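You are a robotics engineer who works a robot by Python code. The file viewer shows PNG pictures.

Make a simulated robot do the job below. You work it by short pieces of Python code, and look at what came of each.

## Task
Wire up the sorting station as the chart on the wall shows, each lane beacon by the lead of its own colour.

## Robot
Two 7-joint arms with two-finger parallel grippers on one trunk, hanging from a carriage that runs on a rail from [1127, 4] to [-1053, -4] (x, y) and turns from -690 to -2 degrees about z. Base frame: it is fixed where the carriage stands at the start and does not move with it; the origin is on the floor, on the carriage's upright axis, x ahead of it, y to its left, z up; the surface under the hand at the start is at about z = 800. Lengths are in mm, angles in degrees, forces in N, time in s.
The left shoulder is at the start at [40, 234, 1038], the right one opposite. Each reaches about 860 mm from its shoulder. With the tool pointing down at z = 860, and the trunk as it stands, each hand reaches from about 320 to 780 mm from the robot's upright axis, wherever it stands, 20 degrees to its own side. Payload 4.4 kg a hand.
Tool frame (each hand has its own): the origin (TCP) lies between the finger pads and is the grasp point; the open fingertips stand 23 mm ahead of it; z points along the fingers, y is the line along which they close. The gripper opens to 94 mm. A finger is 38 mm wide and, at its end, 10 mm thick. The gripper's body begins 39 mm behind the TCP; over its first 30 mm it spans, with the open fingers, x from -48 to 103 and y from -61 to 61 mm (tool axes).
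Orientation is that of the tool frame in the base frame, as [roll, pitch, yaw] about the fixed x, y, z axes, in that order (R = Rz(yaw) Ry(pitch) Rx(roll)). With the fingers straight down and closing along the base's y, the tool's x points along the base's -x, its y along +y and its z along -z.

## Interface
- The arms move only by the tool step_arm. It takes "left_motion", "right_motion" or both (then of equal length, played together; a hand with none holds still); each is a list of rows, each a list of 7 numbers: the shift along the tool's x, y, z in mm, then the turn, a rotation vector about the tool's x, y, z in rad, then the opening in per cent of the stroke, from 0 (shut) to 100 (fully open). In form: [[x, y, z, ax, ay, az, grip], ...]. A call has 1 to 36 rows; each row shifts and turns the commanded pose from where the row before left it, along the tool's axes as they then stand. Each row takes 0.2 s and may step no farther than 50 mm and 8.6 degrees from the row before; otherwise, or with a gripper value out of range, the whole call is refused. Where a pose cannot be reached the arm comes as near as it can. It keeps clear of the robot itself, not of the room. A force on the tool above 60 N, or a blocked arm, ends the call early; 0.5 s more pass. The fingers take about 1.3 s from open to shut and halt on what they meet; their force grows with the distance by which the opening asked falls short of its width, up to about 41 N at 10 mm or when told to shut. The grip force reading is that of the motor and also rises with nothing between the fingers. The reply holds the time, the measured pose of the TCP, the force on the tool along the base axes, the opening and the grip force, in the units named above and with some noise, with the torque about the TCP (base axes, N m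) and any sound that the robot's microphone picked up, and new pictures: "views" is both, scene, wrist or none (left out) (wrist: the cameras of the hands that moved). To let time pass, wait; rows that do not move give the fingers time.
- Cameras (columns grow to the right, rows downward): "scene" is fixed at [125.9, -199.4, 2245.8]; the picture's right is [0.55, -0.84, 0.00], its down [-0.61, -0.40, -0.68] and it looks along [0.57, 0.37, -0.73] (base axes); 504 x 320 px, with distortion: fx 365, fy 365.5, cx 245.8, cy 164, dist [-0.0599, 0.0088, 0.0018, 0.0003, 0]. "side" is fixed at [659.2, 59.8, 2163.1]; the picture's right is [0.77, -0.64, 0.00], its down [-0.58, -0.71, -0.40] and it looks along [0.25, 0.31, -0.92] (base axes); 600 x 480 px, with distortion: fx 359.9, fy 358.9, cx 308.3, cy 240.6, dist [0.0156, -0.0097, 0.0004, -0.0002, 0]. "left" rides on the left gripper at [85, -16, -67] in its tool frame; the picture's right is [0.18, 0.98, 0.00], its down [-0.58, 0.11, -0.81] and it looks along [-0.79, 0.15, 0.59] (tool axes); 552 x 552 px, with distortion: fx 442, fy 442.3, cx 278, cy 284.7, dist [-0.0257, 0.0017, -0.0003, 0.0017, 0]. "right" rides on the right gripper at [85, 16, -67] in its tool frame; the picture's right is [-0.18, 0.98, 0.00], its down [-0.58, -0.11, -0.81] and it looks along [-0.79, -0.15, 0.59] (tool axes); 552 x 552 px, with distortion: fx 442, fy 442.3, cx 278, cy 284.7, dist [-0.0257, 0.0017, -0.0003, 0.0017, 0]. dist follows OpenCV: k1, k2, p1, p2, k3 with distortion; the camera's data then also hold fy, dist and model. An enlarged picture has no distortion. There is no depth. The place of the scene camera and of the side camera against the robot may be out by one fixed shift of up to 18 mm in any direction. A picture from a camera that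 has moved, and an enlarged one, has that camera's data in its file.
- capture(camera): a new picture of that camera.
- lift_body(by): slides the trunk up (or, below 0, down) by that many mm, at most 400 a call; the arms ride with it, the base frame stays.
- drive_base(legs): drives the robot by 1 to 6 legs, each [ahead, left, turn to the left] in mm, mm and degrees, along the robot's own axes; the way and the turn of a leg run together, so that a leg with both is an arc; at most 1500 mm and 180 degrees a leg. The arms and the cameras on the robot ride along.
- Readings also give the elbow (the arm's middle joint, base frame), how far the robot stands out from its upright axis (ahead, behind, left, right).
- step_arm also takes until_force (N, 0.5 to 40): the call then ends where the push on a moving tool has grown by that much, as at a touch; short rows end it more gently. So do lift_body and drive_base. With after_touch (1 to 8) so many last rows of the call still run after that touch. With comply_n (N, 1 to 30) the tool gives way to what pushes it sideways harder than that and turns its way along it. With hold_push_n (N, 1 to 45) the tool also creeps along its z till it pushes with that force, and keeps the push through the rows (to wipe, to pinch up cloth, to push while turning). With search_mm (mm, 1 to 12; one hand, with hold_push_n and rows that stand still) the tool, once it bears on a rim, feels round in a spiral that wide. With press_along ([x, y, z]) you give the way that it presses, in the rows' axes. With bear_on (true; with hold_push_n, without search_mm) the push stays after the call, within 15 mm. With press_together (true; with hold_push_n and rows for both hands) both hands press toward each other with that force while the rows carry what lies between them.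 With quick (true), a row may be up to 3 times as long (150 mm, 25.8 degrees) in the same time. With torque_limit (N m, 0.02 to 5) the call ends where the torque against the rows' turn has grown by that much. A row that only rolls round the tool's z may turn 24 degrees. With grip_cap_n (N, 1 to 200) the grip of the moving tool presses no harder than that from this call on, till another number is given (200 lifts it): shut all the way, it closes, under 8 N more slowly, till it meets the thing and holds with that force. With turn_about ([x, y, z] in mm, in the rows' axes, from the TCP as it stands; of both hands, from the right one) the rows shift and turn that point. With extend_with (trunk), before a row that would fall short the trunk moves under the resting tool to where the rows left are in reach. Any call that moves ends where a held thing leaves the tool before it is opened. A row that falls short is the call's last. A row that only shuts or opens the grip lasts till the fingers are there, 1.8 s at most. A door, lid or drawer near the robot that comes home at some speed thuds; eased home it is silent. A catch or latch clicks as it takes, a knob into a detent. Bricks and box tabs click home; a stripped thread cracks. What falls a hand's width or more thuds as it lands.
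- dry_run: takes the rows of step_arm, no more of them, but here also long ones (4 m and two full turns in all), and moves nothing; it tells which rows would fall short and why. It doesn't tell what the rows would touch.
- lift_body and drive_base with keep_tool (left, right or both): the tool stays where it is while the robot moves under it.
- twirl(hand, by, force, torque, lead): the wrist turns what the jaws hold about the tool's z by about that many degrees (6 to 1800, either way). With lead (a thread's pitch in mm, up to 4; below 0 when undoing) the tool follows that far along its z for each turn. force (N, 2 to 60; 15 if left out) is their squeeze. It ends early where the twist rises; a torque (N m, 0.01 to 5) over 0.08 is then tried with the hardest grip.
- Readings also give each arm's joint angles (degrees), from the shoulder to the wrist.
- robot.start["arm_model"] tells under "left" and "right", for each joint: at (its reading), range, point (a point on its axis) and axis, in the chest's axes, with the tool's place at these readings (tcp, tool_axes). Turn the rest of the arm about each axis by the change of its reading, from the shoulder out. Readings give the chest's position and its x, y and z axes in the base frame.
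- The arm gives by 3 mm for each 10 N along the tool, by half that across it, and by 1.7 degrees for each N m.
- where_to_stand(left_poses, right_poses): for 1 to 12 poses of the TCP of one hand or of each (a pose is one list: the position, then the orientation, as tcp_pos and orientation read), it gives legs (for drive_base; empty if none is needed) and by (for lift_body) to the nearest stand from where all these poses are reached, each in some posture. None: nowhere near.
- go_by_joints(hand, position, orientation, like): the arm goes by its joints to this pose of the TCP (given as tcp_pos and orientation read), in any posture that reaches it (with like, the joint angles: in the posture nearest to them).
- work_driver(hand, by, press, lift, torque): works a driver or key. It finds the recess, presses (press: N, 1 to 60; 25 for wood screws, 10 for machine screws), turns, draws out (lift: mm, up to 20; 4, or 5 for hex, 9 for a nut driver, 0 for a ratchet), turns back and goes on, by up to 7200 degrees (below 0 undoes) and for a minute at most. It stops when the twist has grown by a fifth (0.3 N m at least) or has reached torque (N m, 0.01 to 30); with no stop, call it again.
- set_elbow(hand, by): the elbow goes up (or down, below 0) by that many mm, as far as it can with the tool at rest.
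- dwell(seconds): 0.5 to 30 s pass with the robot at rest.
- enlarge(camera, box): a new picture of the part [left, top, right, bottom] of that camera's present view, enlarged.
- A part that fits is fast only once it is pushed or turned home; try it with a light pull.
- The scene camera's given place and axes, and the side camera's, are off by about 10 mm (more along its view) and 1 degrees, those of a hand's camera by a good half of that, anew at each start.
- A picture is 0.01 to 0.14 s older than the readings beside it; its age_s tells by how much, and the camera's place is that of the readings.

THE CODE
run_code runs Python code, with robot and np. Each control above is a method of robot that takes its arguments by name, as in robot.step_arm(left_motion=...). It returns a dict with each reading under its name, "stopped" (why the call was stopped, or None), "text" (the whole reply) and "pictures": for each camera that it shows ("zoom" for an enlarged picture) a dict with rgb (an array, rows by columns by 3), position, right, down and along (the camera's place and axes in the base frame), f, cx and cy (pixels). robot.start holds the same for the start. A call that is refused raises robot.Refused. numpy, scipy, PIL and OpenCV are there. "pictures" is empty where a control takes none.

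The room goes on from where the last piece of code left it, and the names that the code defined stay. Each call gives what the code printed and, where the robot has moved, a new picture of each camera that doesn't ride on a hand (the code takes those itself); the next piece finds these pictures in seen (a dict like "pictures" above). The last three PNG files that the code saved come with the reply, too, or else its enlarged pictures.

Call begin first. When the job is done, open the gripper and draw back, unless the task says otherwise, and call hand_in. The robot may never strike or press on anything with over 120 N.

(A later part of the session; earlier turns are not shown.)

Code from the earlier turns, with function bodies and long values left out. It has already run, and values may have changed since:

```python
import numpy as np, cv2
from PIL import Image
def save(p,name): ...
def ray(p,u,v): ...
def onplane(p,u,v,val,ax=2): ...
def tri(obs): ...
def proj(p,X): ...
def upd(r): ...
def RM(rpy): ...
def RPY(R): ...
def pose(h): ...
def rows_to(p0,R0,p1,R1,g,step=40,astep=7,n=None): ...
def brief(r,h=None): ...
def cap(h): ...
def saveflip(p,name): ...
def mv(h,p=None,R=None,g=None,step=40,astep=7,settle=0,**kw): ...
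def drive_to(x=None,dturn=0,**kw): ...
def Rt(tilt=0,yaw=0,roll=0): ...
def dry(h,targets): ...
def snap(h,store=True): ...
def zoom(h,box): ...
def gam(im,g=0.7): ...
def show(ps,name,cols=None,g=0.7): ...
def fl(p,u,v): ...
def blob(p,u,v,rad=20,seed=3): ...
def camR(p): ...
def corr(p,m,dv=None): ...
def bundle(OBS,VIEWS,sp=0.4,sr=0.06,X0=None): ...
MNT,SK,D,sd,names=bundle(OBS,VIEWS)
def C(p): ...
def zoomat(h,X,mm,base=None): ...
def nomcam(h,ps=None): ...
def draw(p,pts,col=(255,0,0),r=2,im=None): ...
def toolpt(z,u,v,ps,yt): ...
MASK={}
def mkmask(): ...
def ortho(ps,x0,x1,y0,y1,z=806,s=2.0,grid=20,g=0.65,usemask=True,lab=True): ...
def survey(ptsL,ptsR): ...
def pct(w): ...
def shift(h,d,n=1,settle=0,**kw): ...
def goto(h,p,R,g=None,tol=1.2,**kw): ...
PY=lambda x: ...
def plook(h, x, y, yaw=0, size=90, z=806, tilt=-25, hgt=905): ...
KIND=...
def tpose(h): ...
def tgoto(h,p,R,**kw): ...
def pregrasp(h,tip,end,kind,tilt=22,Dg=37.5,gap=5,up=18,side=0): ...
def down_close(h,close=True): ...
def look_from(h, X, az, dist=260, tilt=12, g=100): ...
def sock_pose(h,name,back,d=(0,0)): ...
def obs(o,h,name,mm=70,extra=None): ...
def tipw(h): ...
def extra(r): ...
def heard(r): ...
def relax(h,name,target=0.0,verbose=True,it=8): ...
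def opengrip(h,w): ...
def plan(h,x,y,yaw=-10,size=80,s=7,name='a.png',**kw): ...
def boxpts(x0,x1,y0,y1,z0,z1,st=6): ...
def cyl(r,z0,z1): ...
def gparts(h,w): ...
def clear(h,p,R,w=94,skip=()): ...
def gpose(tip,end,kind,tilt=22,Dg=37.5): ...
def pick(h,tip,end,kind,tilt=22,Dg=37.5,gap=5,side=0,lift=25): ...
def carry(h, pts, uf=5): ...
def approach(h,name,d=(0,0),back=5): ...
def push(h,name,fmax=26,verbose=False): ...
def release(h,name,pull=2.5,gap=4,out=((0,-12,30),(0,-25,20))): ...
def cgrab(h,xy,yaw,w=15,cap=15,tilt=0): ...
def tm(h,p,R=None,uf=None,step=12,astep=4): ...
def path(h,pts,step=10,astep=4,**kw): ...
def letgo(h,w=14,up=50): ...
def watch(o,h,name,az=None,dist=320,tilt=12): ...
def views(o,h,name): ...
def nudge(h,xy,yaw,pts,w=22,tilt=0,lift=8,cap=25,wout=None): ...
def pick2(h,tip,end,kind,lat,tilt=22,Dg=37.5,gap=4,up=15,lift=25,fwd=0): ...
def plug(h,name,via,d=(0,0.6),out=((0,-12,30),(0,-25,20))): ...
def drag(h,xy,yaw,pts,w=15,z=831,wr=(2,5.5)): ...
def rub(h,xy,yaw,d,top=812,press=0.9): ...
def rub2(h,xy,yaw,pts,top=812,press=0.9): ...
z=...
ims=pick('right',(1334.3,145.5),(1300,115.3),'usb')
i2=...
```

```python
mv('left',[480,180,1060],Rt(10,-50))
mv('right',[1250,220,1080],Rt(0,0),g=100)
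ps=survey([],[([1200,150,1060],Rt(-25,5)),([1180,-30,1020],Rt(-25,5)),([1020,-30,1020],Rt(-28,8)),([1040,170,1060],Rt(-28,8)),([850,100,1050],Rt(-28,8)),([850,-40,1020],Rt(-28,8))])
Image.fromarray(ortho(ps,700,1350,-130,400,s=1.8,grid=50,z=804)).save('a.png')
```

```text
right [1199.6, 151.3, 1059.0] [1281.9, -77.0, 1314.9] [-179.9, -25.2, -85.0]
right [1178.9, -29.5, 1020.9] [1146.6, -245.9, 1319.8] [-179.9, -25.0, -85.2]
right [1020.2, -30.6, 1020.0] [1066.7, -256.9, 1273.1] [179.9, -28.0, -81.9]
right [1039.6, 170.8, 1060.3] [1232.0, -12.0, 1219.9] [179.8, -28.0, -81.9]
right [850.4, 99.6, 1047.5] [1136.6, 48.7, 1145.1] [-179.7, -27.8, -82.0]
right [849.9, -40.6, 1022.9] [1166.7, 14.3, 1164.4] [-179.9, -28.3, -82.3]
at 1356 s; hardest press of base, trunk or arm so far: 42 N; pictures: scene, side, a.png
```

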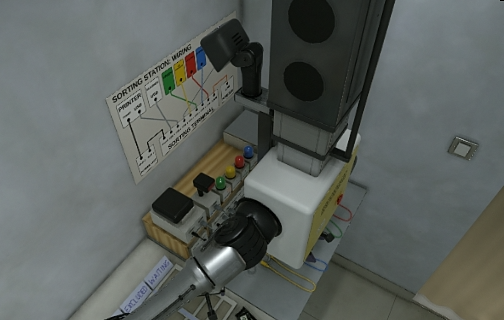

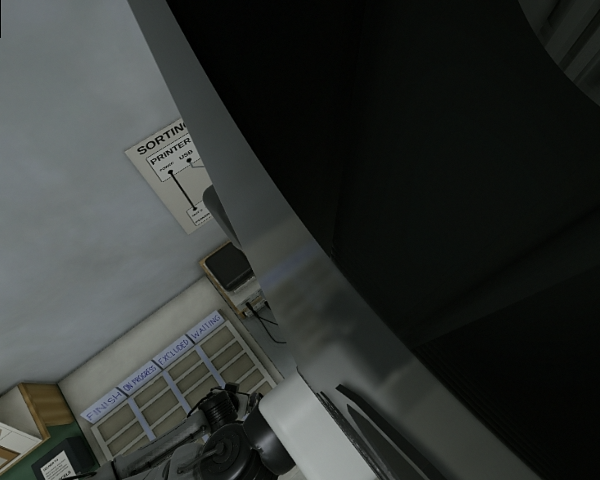

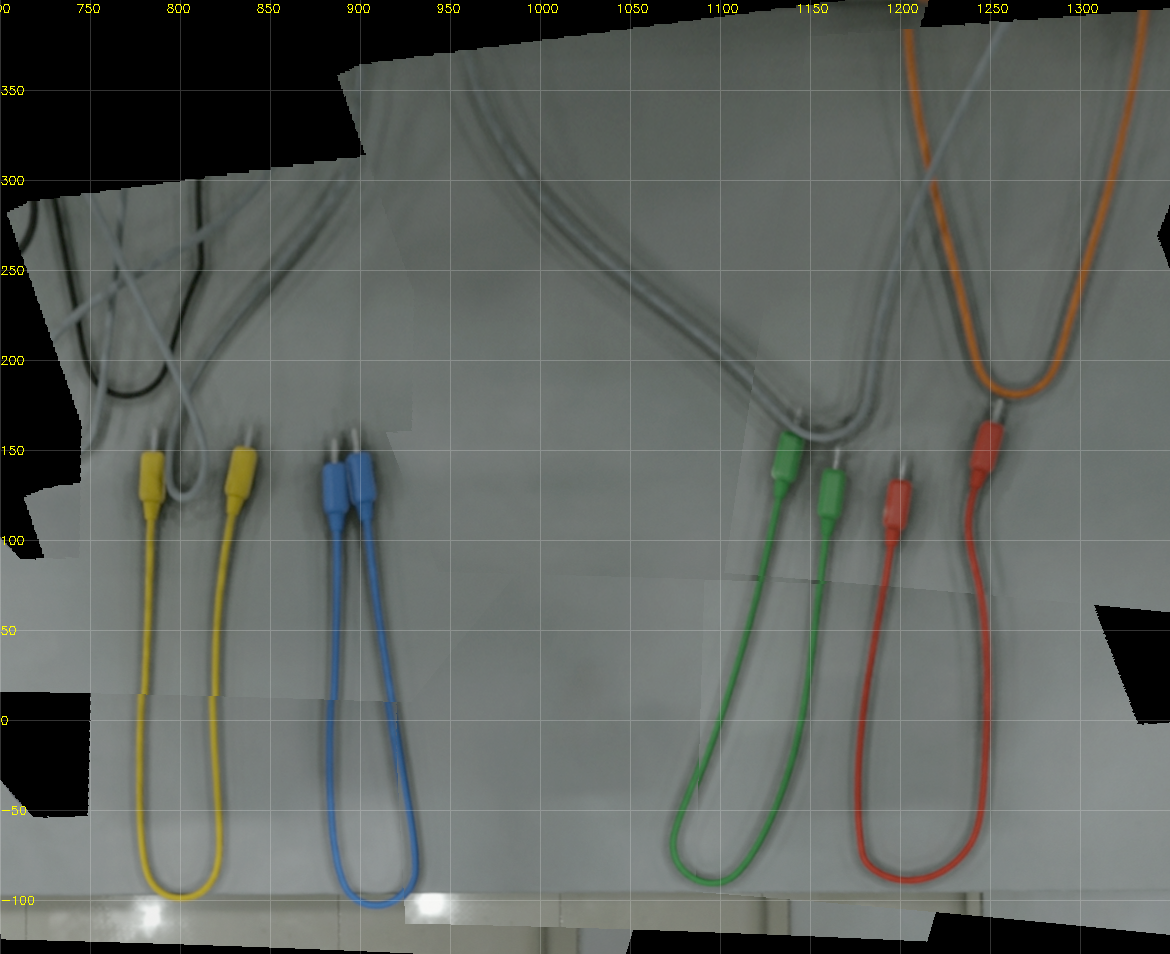

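```python
ps=plan('right',812,135,yaw=10,size=100,s=6.5,hgt=920)
mv('right',[900,150,1020],Rt(0,0))
res={}
for p,R in (([940,290,1040],Rt(16,0)),([960,280,1050],Rt(14,15)),([1090,290,1040],Rt(16,0)),([1080,280,1050],Rt(14,-12))):
    mv('right',p,R,settle=2); n=snap('right',False)
    for k in ('BG','BY','BR','BB'):
        uv=proj(C(n),SK[k])[0]
        if 0<uv[0]<551 and 0<uv[1]<551 and MASK['right'][int(uv[1]),int(uv[0])]:
            b=blob(n,*uv,rad=18,seed=6)
            if b: print(k,onplane(C(n),b[0],b[1],PY(SK[k][0]),1)-SK[k])
```

```text
BG [-0.57 -0.04  1.54]
BY [-0.72  0.02  1.33]
BG [-0.46 -0.04  1.41]
BY [-0.56  0.02  1.3 ]
BR [0.67 0.06 0.8 ]
BB [ 0.21 -0.57  1.02]
BR [ 1.01  0.06 -0.21]
BB [ 0.86 -0.57  0.19]
at 1363 s; hardest press of base, trunk or arm so far: 42 N; pictures: scene, side, a.png
```

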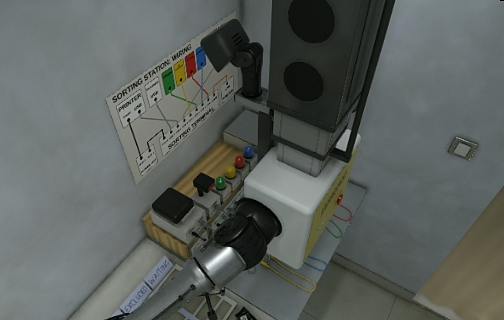

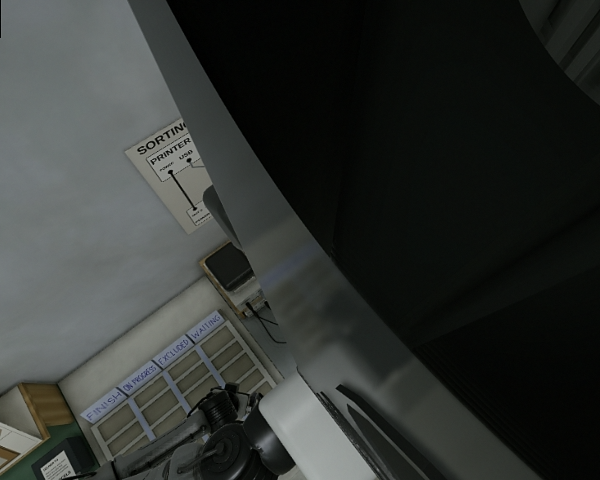

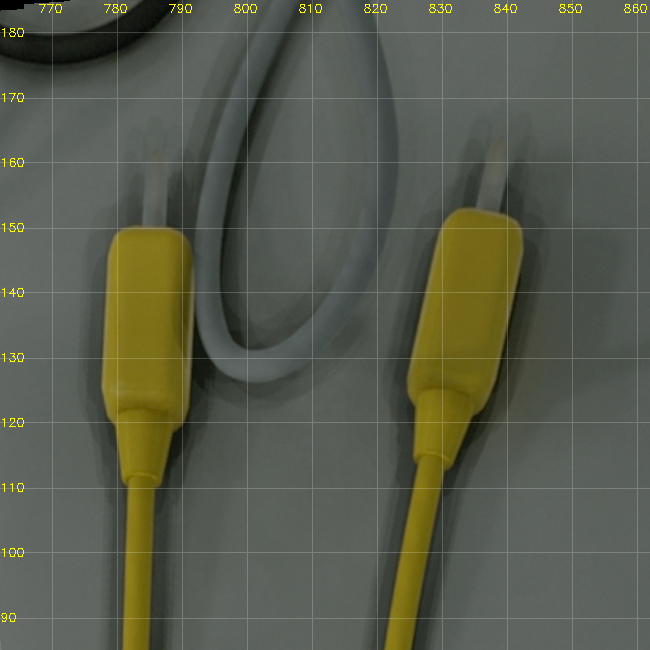

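```python
for k,x in (('BG',909.5),('BY',983.6),('BR',1057.7),('BB',1131.8)): SK[k]=np.array([x,PY(x),977.2])
KIND['jack']=dict(nose=14.2,w=13,h=13)
mv('right',[900,130,1000],Rt(15,-10))
ims=pick2('right',(839.5,164.3),(828.4,114),'jack',lat=16,gap=4,lift=20)
Rs=sock_pose('right','L1',0)[1]
ok=carry('right',[([890,190,900],Rt(22,-15)),([990,290,900],Rt(22,-10)),([1012,350,850],Rs),(SK['L1']+[0,-24,0],Rs)])
if ok: approach('right','L1',d=(0,0.7))
Po,Ro=look_from('left',SK['L1']+[0,-15,0],-55,400,5); print(Po,clear('left',Po,Ro))
mv('left',[650,150,1060],Ro); r=mv('left',Po,Ro,settle=2)
show(ims[1:]+views('left','right','L1'),'a.png',2)
```

```text
clear {} {}
touch True off [ 1.02  1.03 -0.22] F [-0.9, -0.7, -0.3]
w 11.6 gf 40.7 F [0.1, -0.7, -0.4] tip in tool [-30.18   0.    35.18]
lifted [-0.1, 0.4, -0.7] 11.6 None
clear at home {'fing-panel': 1.6, 'box-panel': 2.1}
err was [-0.78 -0.21 -1.01] F [-0.2, -0.2, -0.6] o [179.9, 22.2, -89.9]
[806.07 244.85 990.63] {}
at 1403 s; hardest press of base, trunk or arm so far: 42 N; pictures: scene, side, a.png
```

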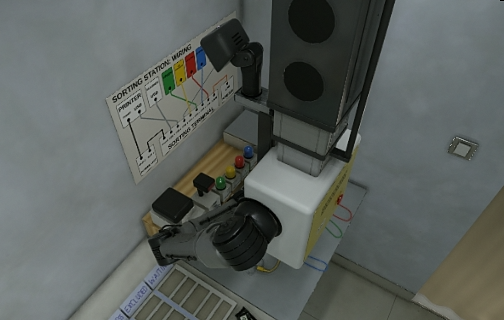

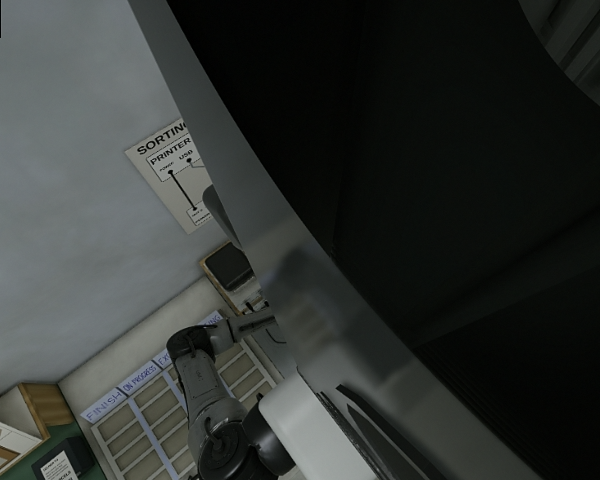

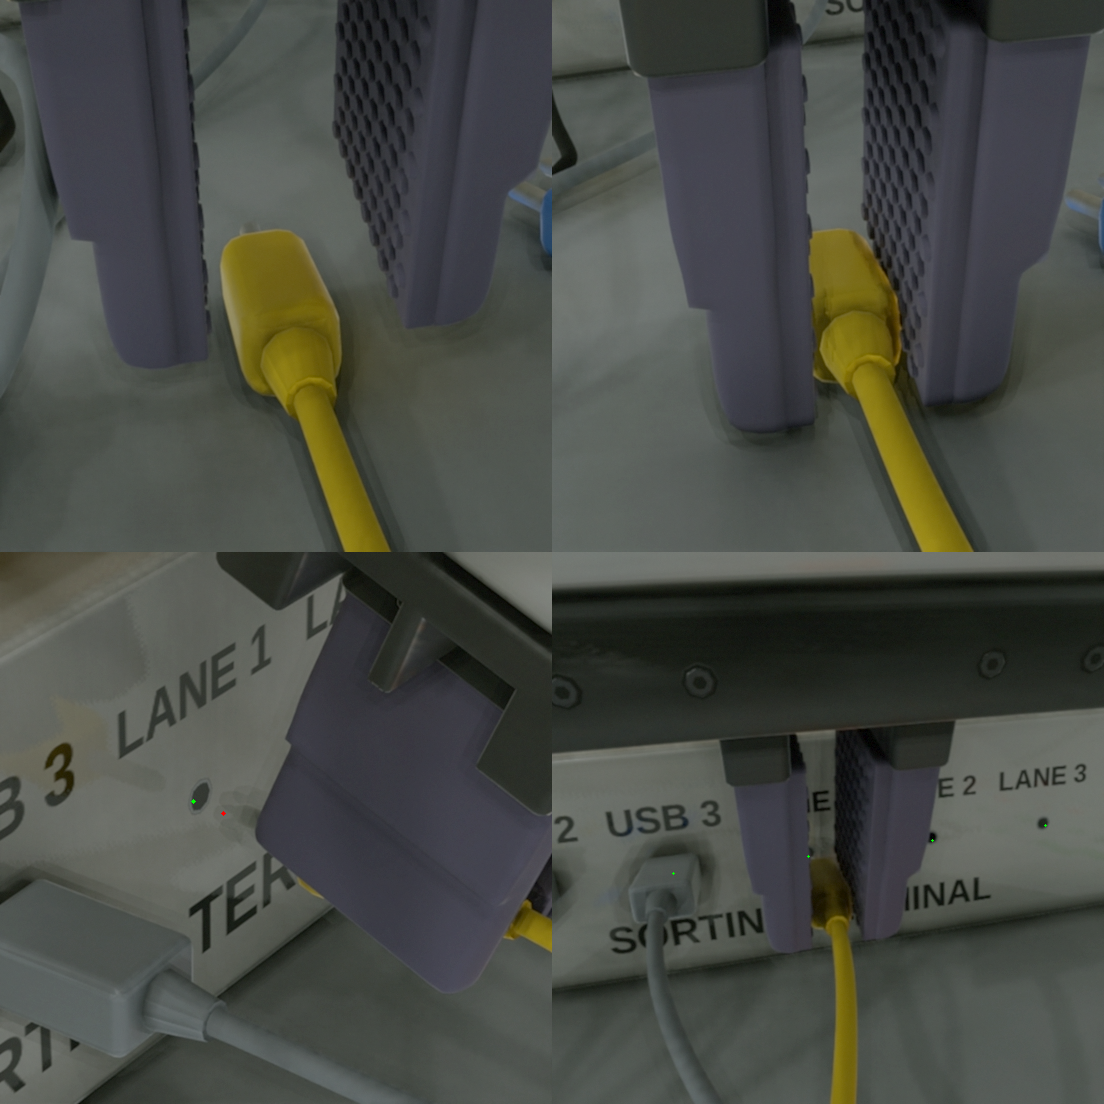

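```python
shift('right',[0.2,0,0.5],settle=1)
s=push('right','L1')
if s=='home':
    release('right','L1')
    z=zoomat('left',SK['L1']+[0,-15,0],70); show([z],'b.png')
    mv('right',[1080,270,1020],Rt(0,0),g=100)
    mv('left',[760,150,1040],Rt(0,-20))
    ps=survey([([860,100,1030],Rt(-28,-8))],[])
    Image.fromarray(ortho(ps,720,1060,20,330,s=2.4,grid=20,z=805)).save('a.png')
```

```text
-3.2/-0 -0.3/0 -0.2/0 1.9/-0 3.2/-0 3.9/1 5.8/2 6.2/3 6.2/4 6.4/4 9.5/3 9.5/4 10.0/6 9.1/7 9.5/8 11.5/12 11.6/10 11.5/12 14.5/10*heard: snap 14.6/13 14.6/15
home tip [ 1.22 14.62  0.2 ] F [  0.2 -15.1   0.6] w 11.6
pull [0.1, 2.9, -0.6] moved 0.09 []
rest [ 1.15 14.67  0.29] [0.1, -0.7, 0.0]
left [857.8, 98.2, 1028.5] [543.8, 194.2, 1135.2] [179.8, -28.5, -98.3]
at 1436 s; hardest press of base, trunk or arm so far: 42 N; pictures: scene, side, b.png, a.png
```

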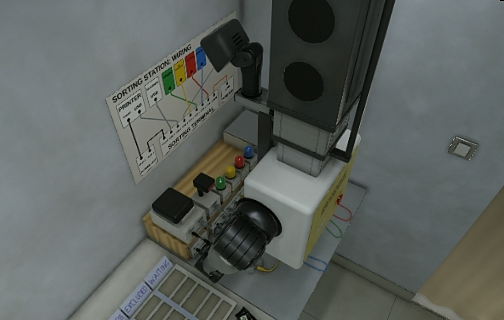

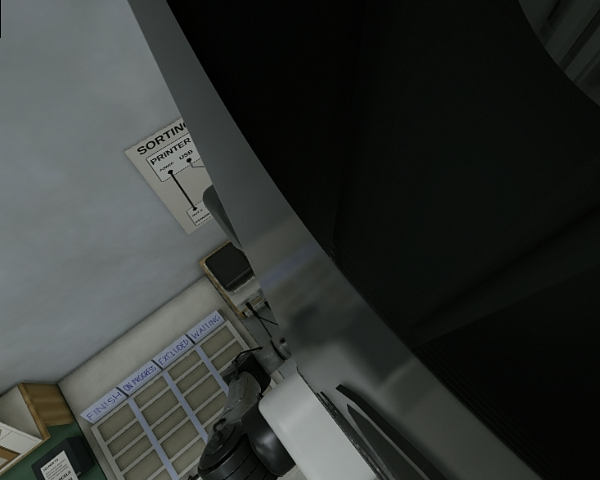

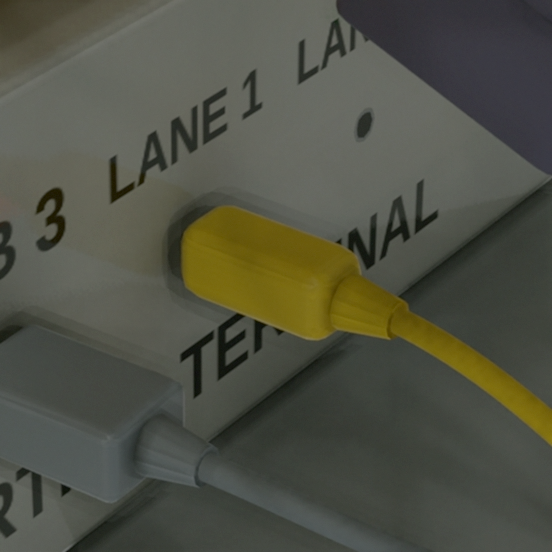

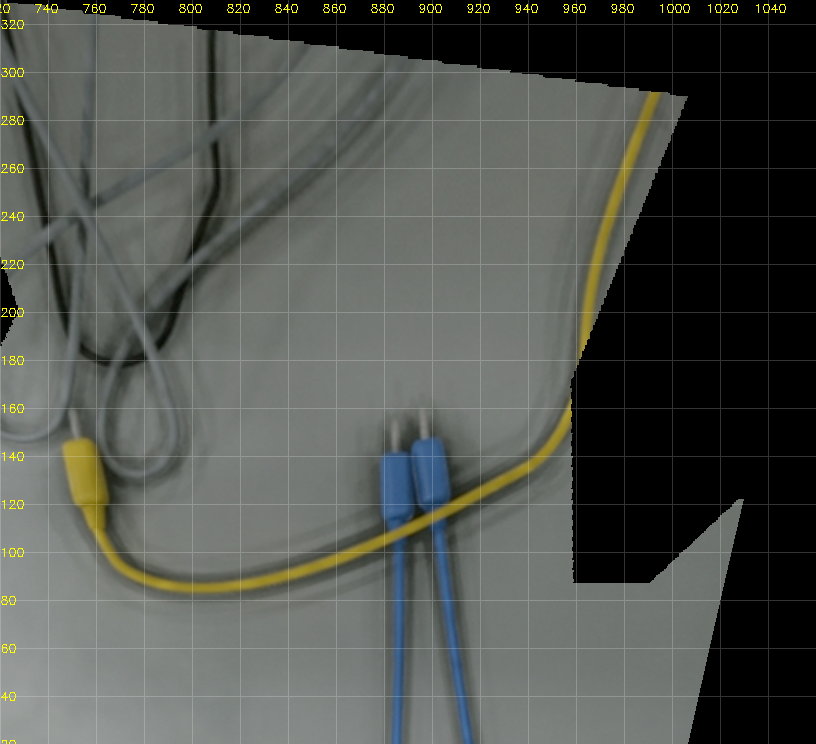

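```python
mv('left',[600,150,1050],Rt(0,-20))
mv('right',[900,120,1000],Rt(0,40)); mv('right',[830,90,950],Rt(0,90))
i=drag('right',(818,86.5),95,[(845,70,80),(866,45,62)],z=828)
mv('right',[850,40,940],Rt(-10,40),g=100)
ps=plan('right',805,90,yaw=30,size=130,s=5,hgt=925)
```

```text
touch True [-1.1  1.7  1.7]
w 3.3 gf 16.9
at 1460 s; hardest press of base, trunk or arm so far: 42 N; pictures: scene, side, a.png
```

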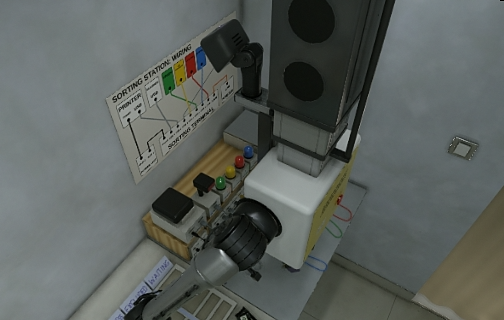

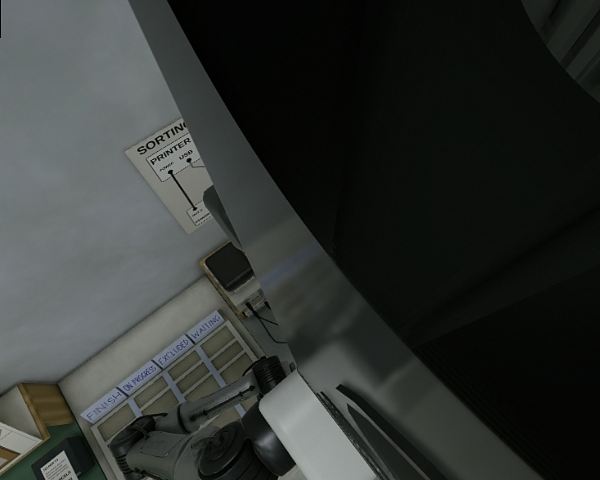

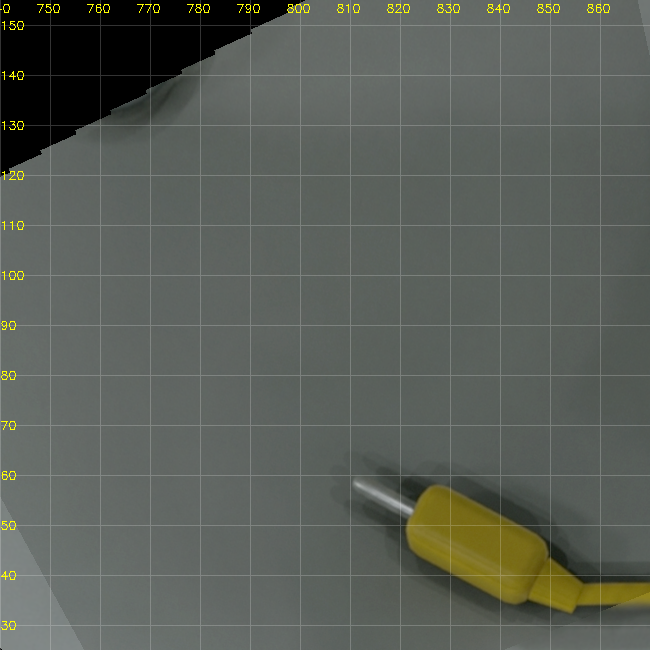

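```python
ims=pick('right',(810.6,58.4),(856,35.4),'jack')
s,i2=plug('right','BY',[(850,110,930,45),(930,240,980,15),(980,340,980)],d=(0.5,0.6),out=((0,-18,25),(0,-30,25)))
show(ims[1:]+i2,'a.png',3)
if s=='home':
    mv('right',[1050,230,1080],Rt(0,0),g=100)
    ps=survey([],[([1040,170,1060],Rt(-28,8)),([1130,30,1020],Rt(-28,8)),([930,30,1020],Rt(-28,8))])
    Image.fromarray(ortho(ps,830,1280,-30,380,s=2,grid=20,z=805)).save('b.png')
```

```text
clear {}
touch True off [0.24 0.23 0.08] F [-0.1, 0.7, 0.2]
w 11.7 gf 41.1 F [-0.2, -1.3, 0.7] tip in tool [-31.65   0.    35.37]
lifted [0.1, 0.1, 0.2] 11.7 None
clear at home {'fing-panel': 3.0, 'box-panel': 3.0}
err was [-0.38  1.63 -0.23] F [0.3, 0.4, -0.1] o [-179.8, 21.7, -90.1]
-3.1/1 -1.5/0 0.4/-0 0.6/-0 1.8/-0 2.3/2 4.3/2 4.7/4 6.4/5 6.9/2 8.5/4 9.6/5 8.9/8 9.1/9 10.1/10 11.0/12 11.3/12 14.8/9*heard: snap 15.2/10 15.2/12
home tip [-0.11 15.22 -0.11] F [ -1.5 -12.5   1.7] w 11.7
pull [0.0, 3.0, -1.0] moved -0.04 []
rest [ 0.02 15.14 -0.17] [0.2, -0.2, 0.6]
right [1040.5, 169.0, 1061.0] [1302.0, 108.7, 1329.6] [179.9, -27.9, -81.7]
right [1130.9, 32.3, 1020.0] [1332.4, 51.7, 1405.7] [-179.9, -28.0, -81.9]
right [928.8, 30.1, 1019.6] [1234.4, 73.2, 1227.7] [-179.7, -28.0, -82.5]
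at 1526 s; hardest press of base, trunk or arm so far: 42 N; pictures: scene, side, a.png, b.png
```

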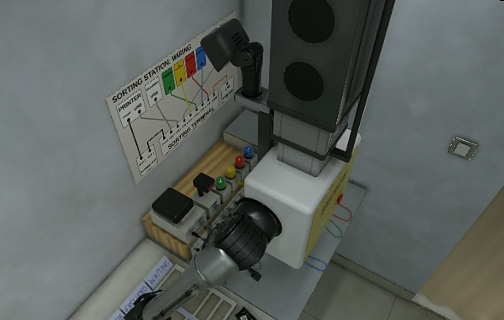

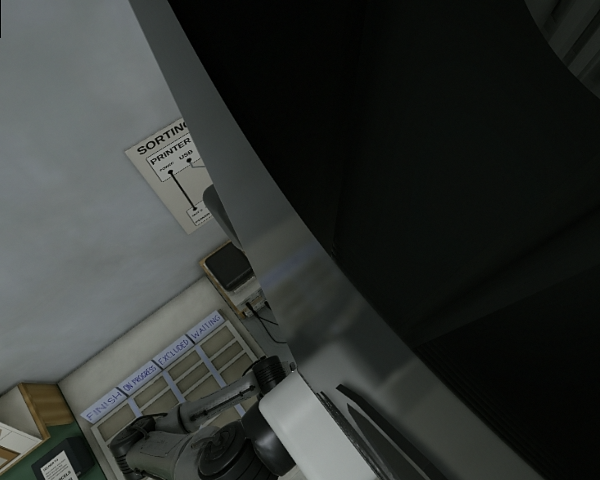

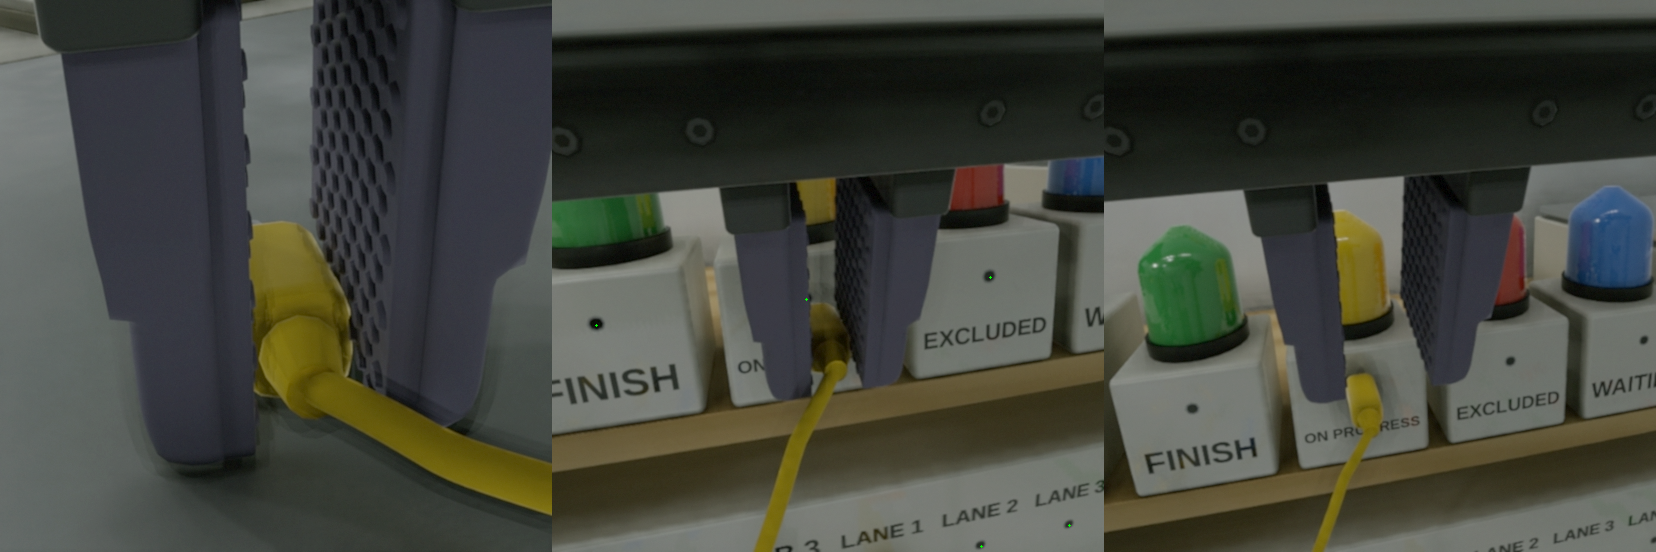

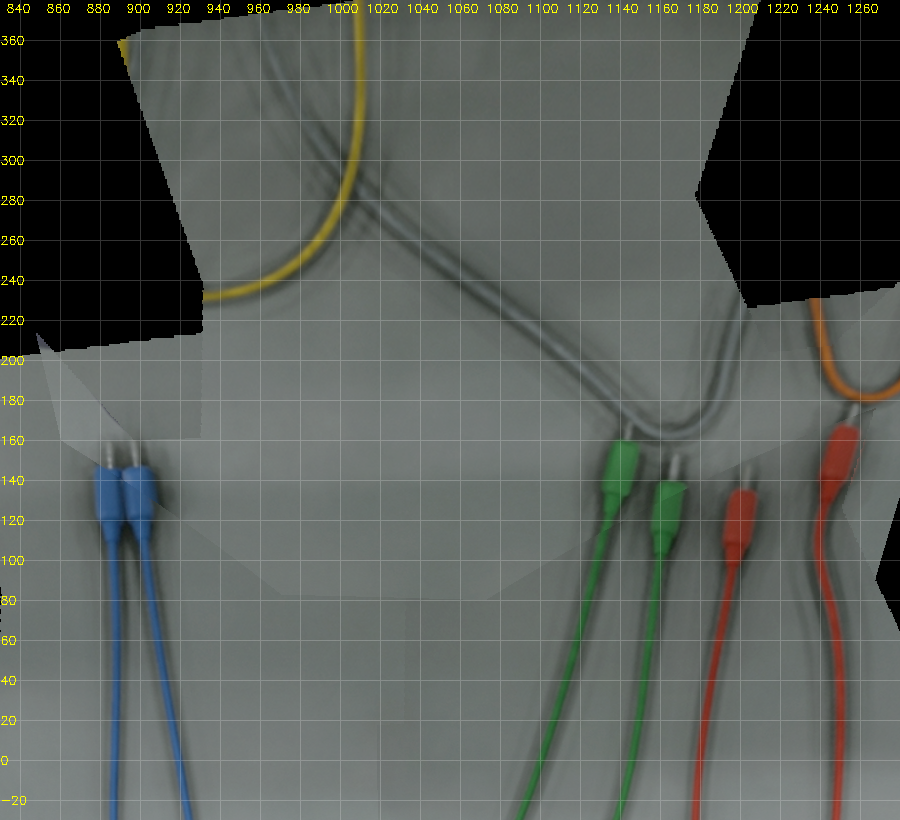

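```python
mv('right',[1130,110,950],Rt(0,-10),g=0)
rub2('right',(1137,139),-12,[(1100,136,-5)],top=813)
mv('right',[1120,60,940],Rt(-15,5),g=100)
ps=plan('right',1135,135,yaw=10,size=110,s=6,hgt=920)
```

```text
touch True [1.3 0.2 0.6]
[0.3, -0.4, 3.8]
[1.1, -0.3, 4.3] None
at 1540 s; hardest press of base, trunk or arm so far: 42 N; pictures: scene, side, a.png
```

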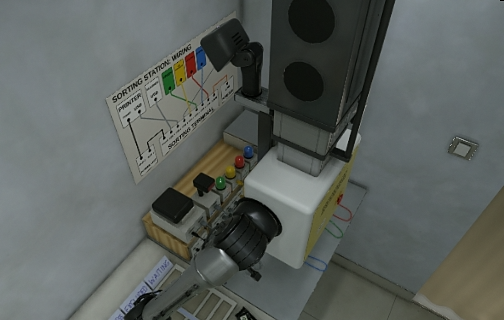

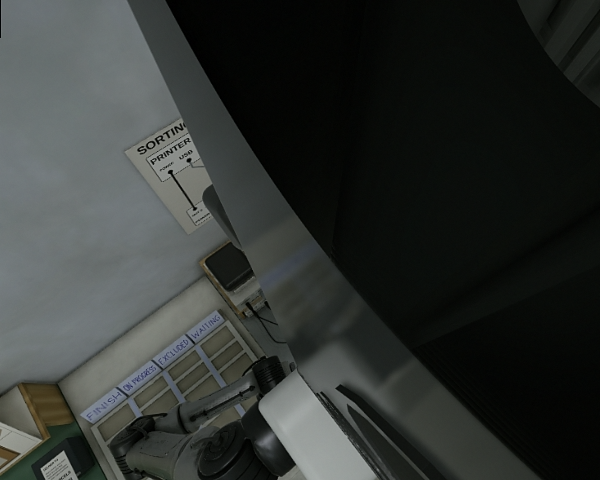

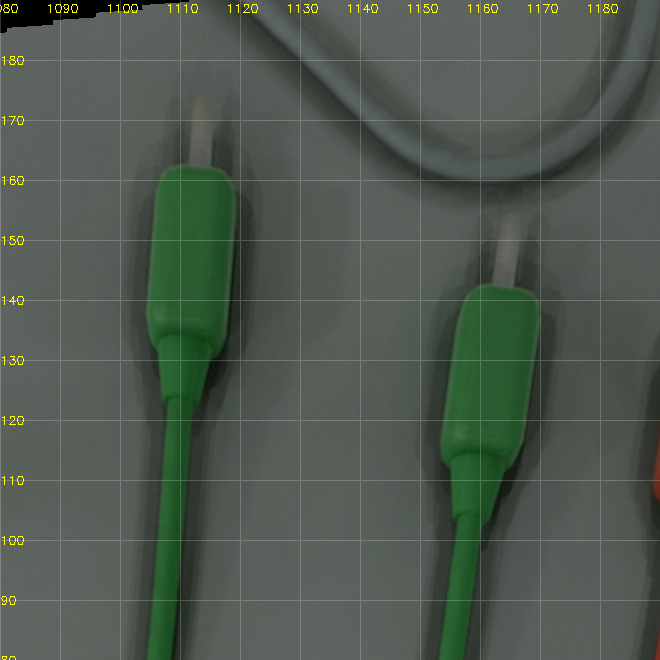

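```python
ims=pick('right',(1114,174),(1109.8,123),'jack')
s,i2=plug('right','L2',[(1040,220,900,10),(1060,300,900,0),(1062,350,850)],d=(0.7,0.6))
show(ims[1:]+i2,'a.png',3)
if s=='home':
    mv('right',[1110,260,1020],Rt(0,0),g=100)
    ps=survey([],[([1130,80,1030],Rt(-28,8)),([1000,80,1030],Rt(-28,8))])
    Image.fromarray(ortho(ps,880,1300,20,310,s=2.2,grid=20,z=805)).save('b.png')
```

```text
clear {}
touch True off [-0.93 -0.52  0.48] F [0.4, 1.2, -0.1]
w 11.5 gf 41.2 F [-1.1, -0.1, 0.9] tip in tool [-31.71   0.    35.89]
lifted [-0.4, -0.6, -0.3] 11.5 None
clear at home {'fing-panel': 3.3, 'box-panel': 3.9}
err was [0.42 0.04 0.07] F [0.3, -0.2, -0.4] o [179.8, 22.3, -89.7]
-2.8/-0 -2.4/0 -2.2/0 0.3/-1 1.6/0 3.3/1 4.6/0 4.9/2 7.0/3 7.3/4 8.2/2 10.0/4 10.5/5 9.5/6 10.9/7 11.1/7 11.2/9 11.6/10 13.9/9*heard: snap 16.1/10 16.1/11 16.2/14
home tip [ 0.6  16.19 -0.18] F [  0.1 -14.2   1.5] w 11.5
pull [-1.2, 3.0, -0.8] moved -0.04 []
rest [ 0.45 16.15 -0.06] [-0.2, -0.3, 0.7]
right [1129.1, 78.0, 1031.1] [1333.1, 64.3, 1404.6] [179.9, -28.2, -82.3]
right [1000.4, 81.3, 1029.5] [1287.7, 103.8, 1298.5] [-179.9, -28.2, -81.9]
at 1601 s; hardest press of base, trunk or arm so far: 42 N; pictures: scene, side, a.png, b.png
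```

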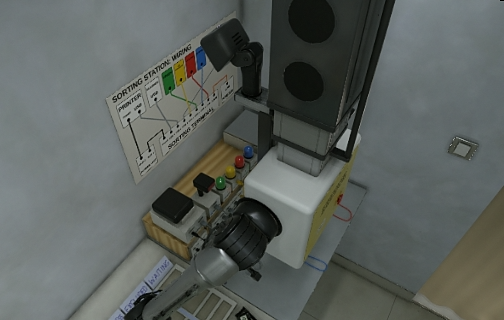

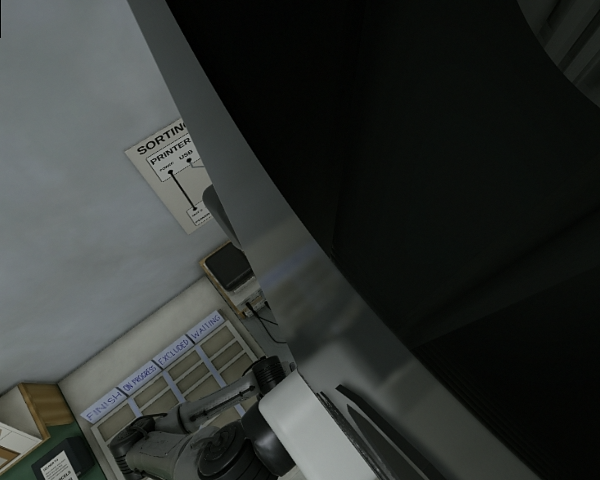

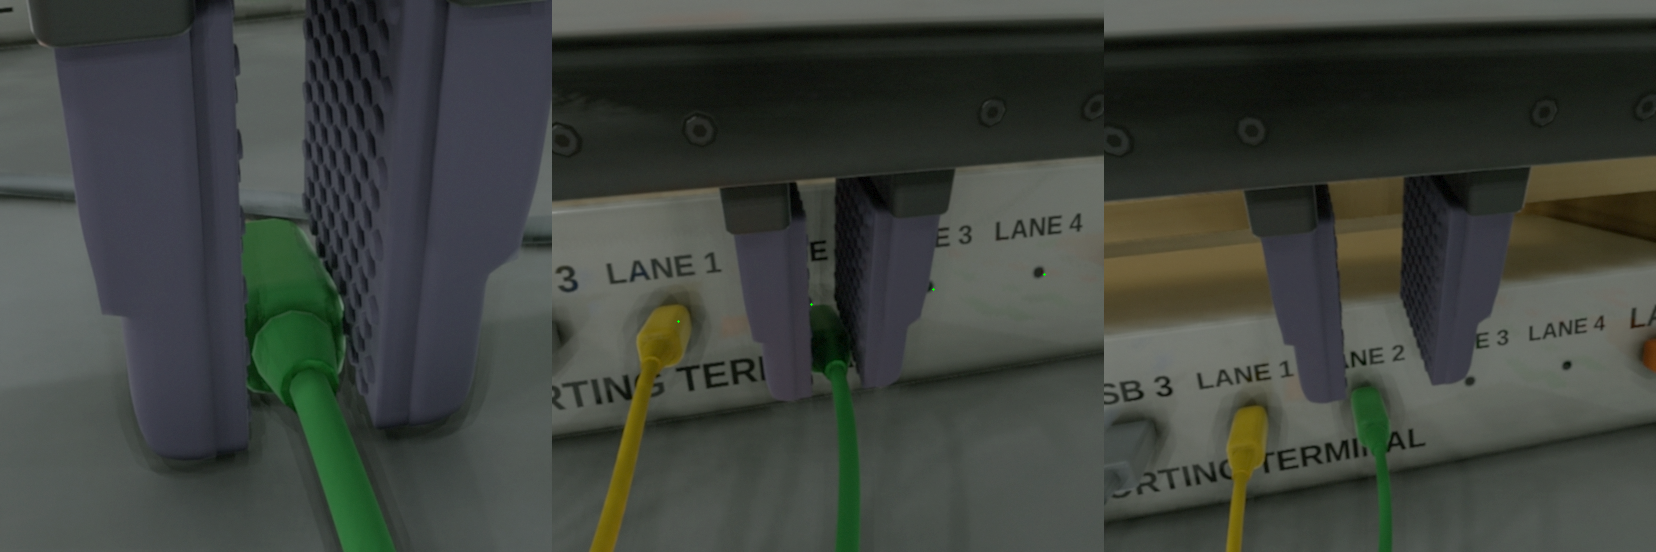

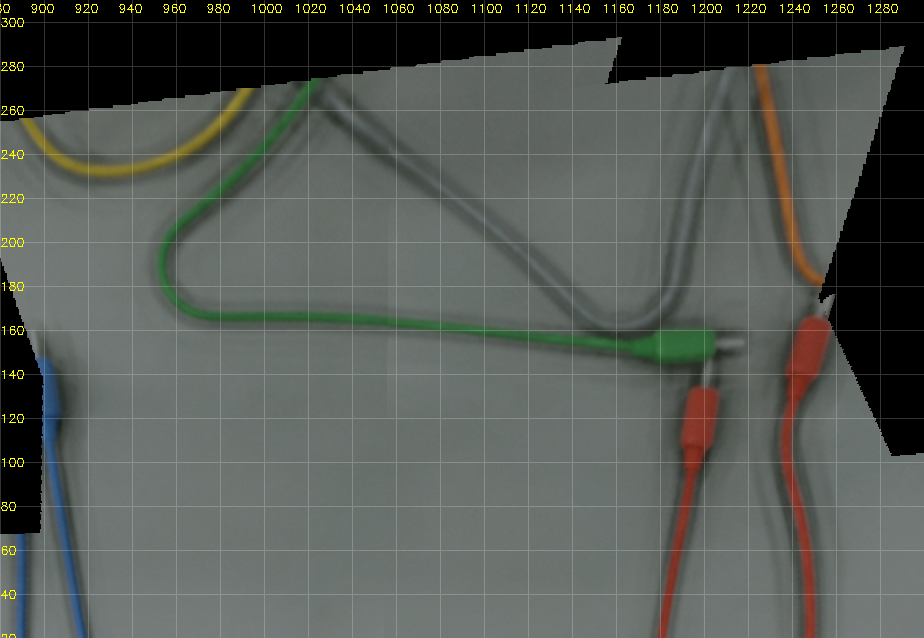

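```python
mv('right',[1150,120,960],Rt(0,-45),g=0); mv('right',[1185,150,920],Rt(0,-90))
rub2('right',(1187,152),-90,[(1160,146,-93),(1135,108,-105)],top=813)
mv('right',[1080,90,950],Rt(-15,-45),g=100)
ps=plan('right',1135,112,yaw=-45,size=100,s=6,hgt=920)
```

```text
touch True [ 1.1  0.  -0.2]
[-0.9, -0.3, 3.4]
[0.3, -0.5, 2.5] None
[0.5, -0.7, 0.5] None
at 1622 s; hardest press of base, trunk or arm so far: 42 N; pictures: scene, side, a.png
```

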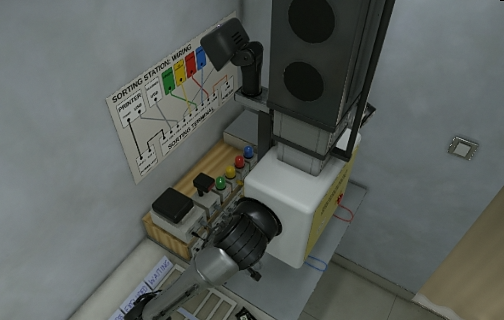

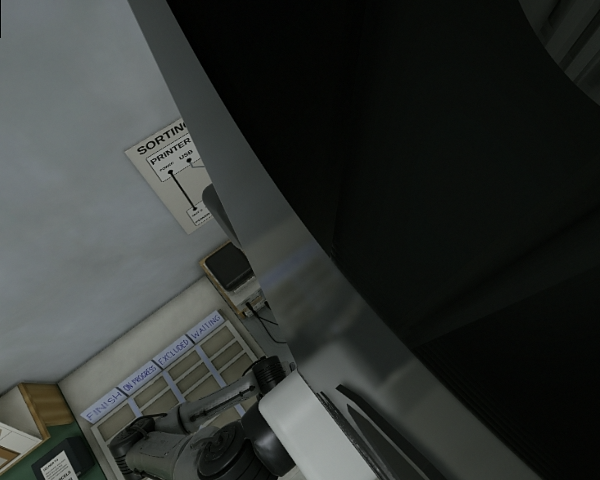

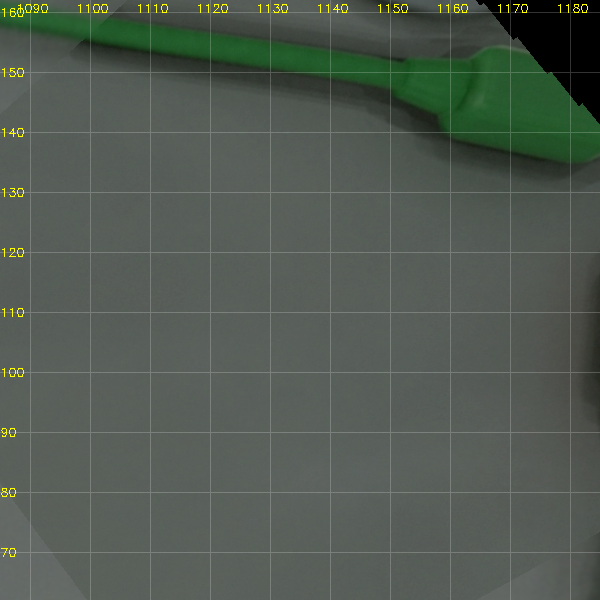

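```python
mv('right',[1110,140,930],Rt(0,-95))
i=drag('right',(1120,154.5),-98,[(1095,145,-102),(1078,118,-110)],z=828)
mv('right',[1080,90,950],Rt(-15,-45),g=100)
ps=plan('right',1130,108,yaw=-45,size=100,s=6,hgt=925)
```

```text
touch True [-0.5 -0.7  0.3]
w 3.4 gf 12.7
at 1642 s; hardest press of base, trunk or arm so far: 42 N; pictures: scene, side, a.png
```

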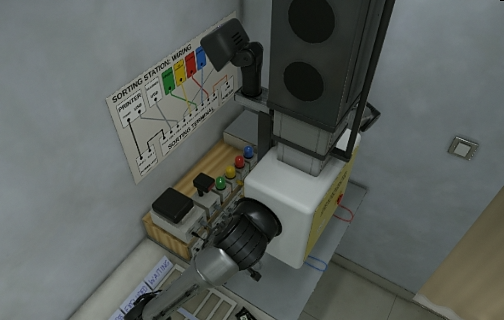

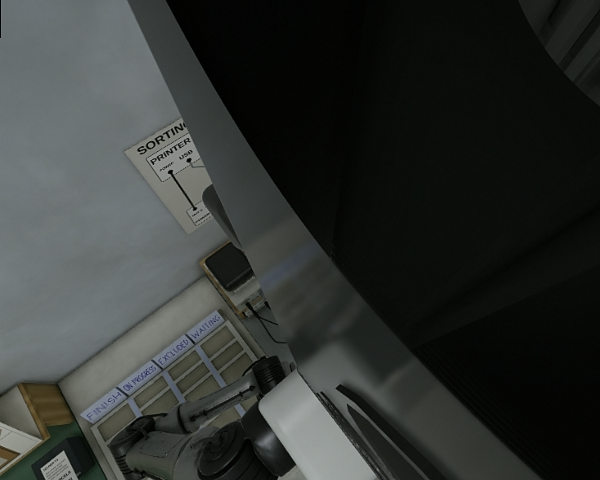

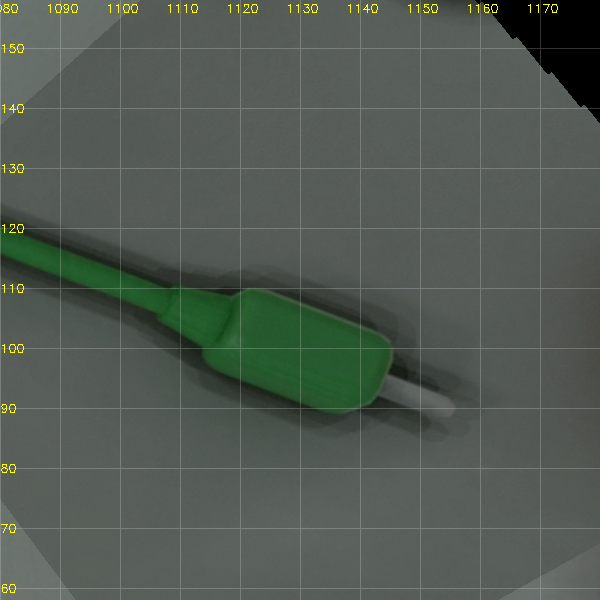

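```python
P,R=gpose((1155.7,89.8),(1107.3,107.7),'jack')
r=dry('right',[(P+[0,0,90],R),(P,R),(P+[0,0,100],R),([1040,170,1020],Rt(22,-55)),([960,260,1040],Rt(22,-15)),([909,370,998],Rt(22,0))])
if 'every row' in r['text']:
    ims=pick('right',(1155.7,89.8),(1107.3,107.7),'jack')
    s,i2=plug('right','BG',[(1120,150,920,-85),(1050,230,1010,-45),(960,300,1025,-12),(910,335,1000)],d=(0.3,0.4),out=((0,-18,25),(0,-30,25)))
    show(ims[1:]+i2,'a.png',3)
```

```text
every row is in reach
clear {}
touch True off [0.7  0.42 1.48] F [-0.2, -0.4, 0.0]
w 11.5 gf 41.1 F [0.7, -0.2, 0.8] tip in tool [-31.48   0.    35.21]
lifted [-0.3, 0.1, -0.2] 11.5 None
clear at home {'fing-panel': 2.8, 'box-panel': 2.6}
err was [0.01 1.05 0.11] F [0.1, 0.4, -0.6] o [179.9, 21.6, -89.8]
-2.9/0 -2.5/0 -0.1/-1 1.6/0 1.6/0 3.9/0 3.6/2 3.8/3 5.5/3 6.1/3 7.8/4 8.2/5 9.1/8 9.4/7 10.1/10 10.2/10 12.6/12 13.0/8*heard: snap 15.0/9 15.4/12
home tip [ 1.03 15.44  0.19] F [  0.4 -12.3   1.3] w 11.5
pull [-0.4, 3.6, -0.2] moved -0.03 []
rest [ 0.81 15.44  0.38] [0.1, -0.4, -0.5]
at 1710 s; hardest press of base, trunk or arm so far: 42 N; pictures: scene, side, a.png
```

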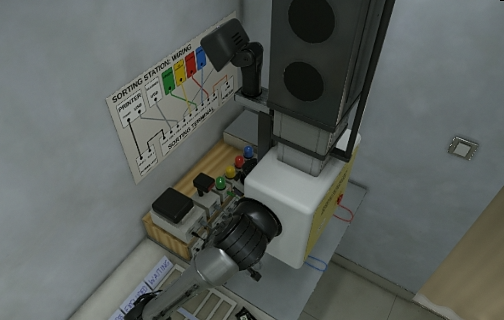

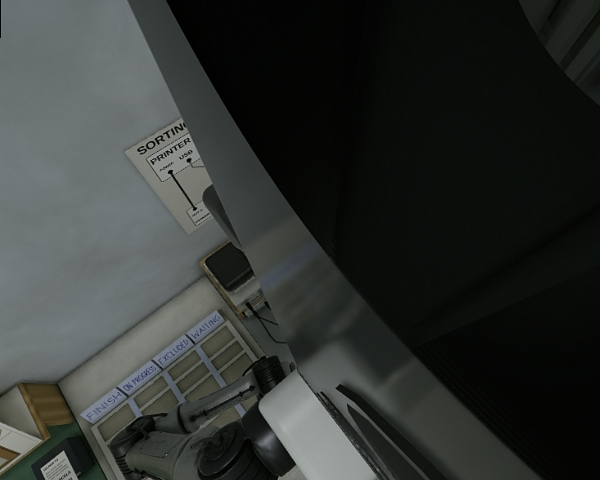

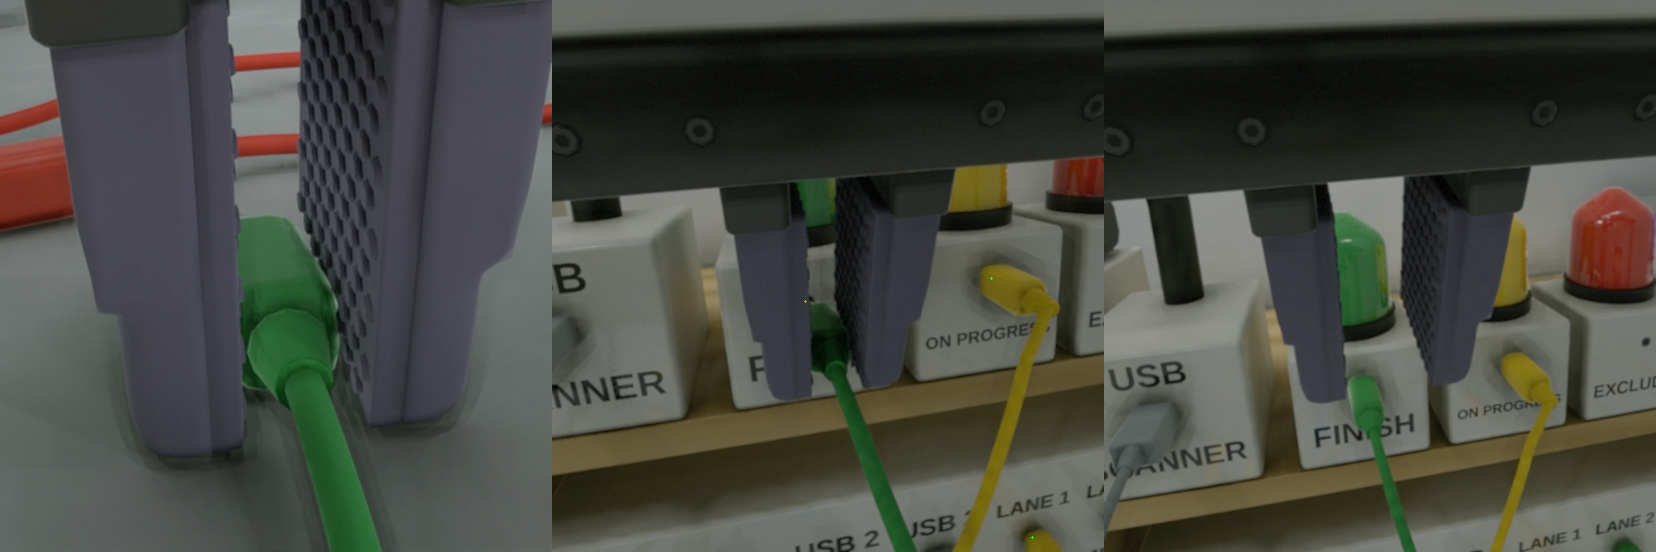

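```python
mv('right',[960,230,1080],Rt(0,0),g=100)
ps=survey([],[([1060,170,1060],Rt(-28,8)),([1200,30,1020],Rt(-28,8)),([930,60,1030],Rt(-28,8))])
ps+=plook('right',893,125,yaw=10,size=80,hgt=920)
Image.fromarray(ortho(ps,830,1290,-30,380,s=2,grid=20,z=805)).save('b.png')
Image.fromarray(ortho(ps[-2:],855,935,75,170,s=6,grid=10,z=806)).save('a.png')
```

```text
right [1058.8, 168.2, 1060.8] [1298.9, 72.7, 1316.8] [179.8, -28.3, -82.0]
right [1199.3, 31.9, 1020.2] [1339.6, 47.8, 1447.9] [180.0, -28.2, -82.0]
right [929.3, 60.5, 1029.8] [1225.2, 30.4, 1211.8] [-179.8, -27.9, -82.1]
at 1717 s; hardest press of base, trunk or arm so far: 42 N; pictures: scene, side, b.png, a.png
```

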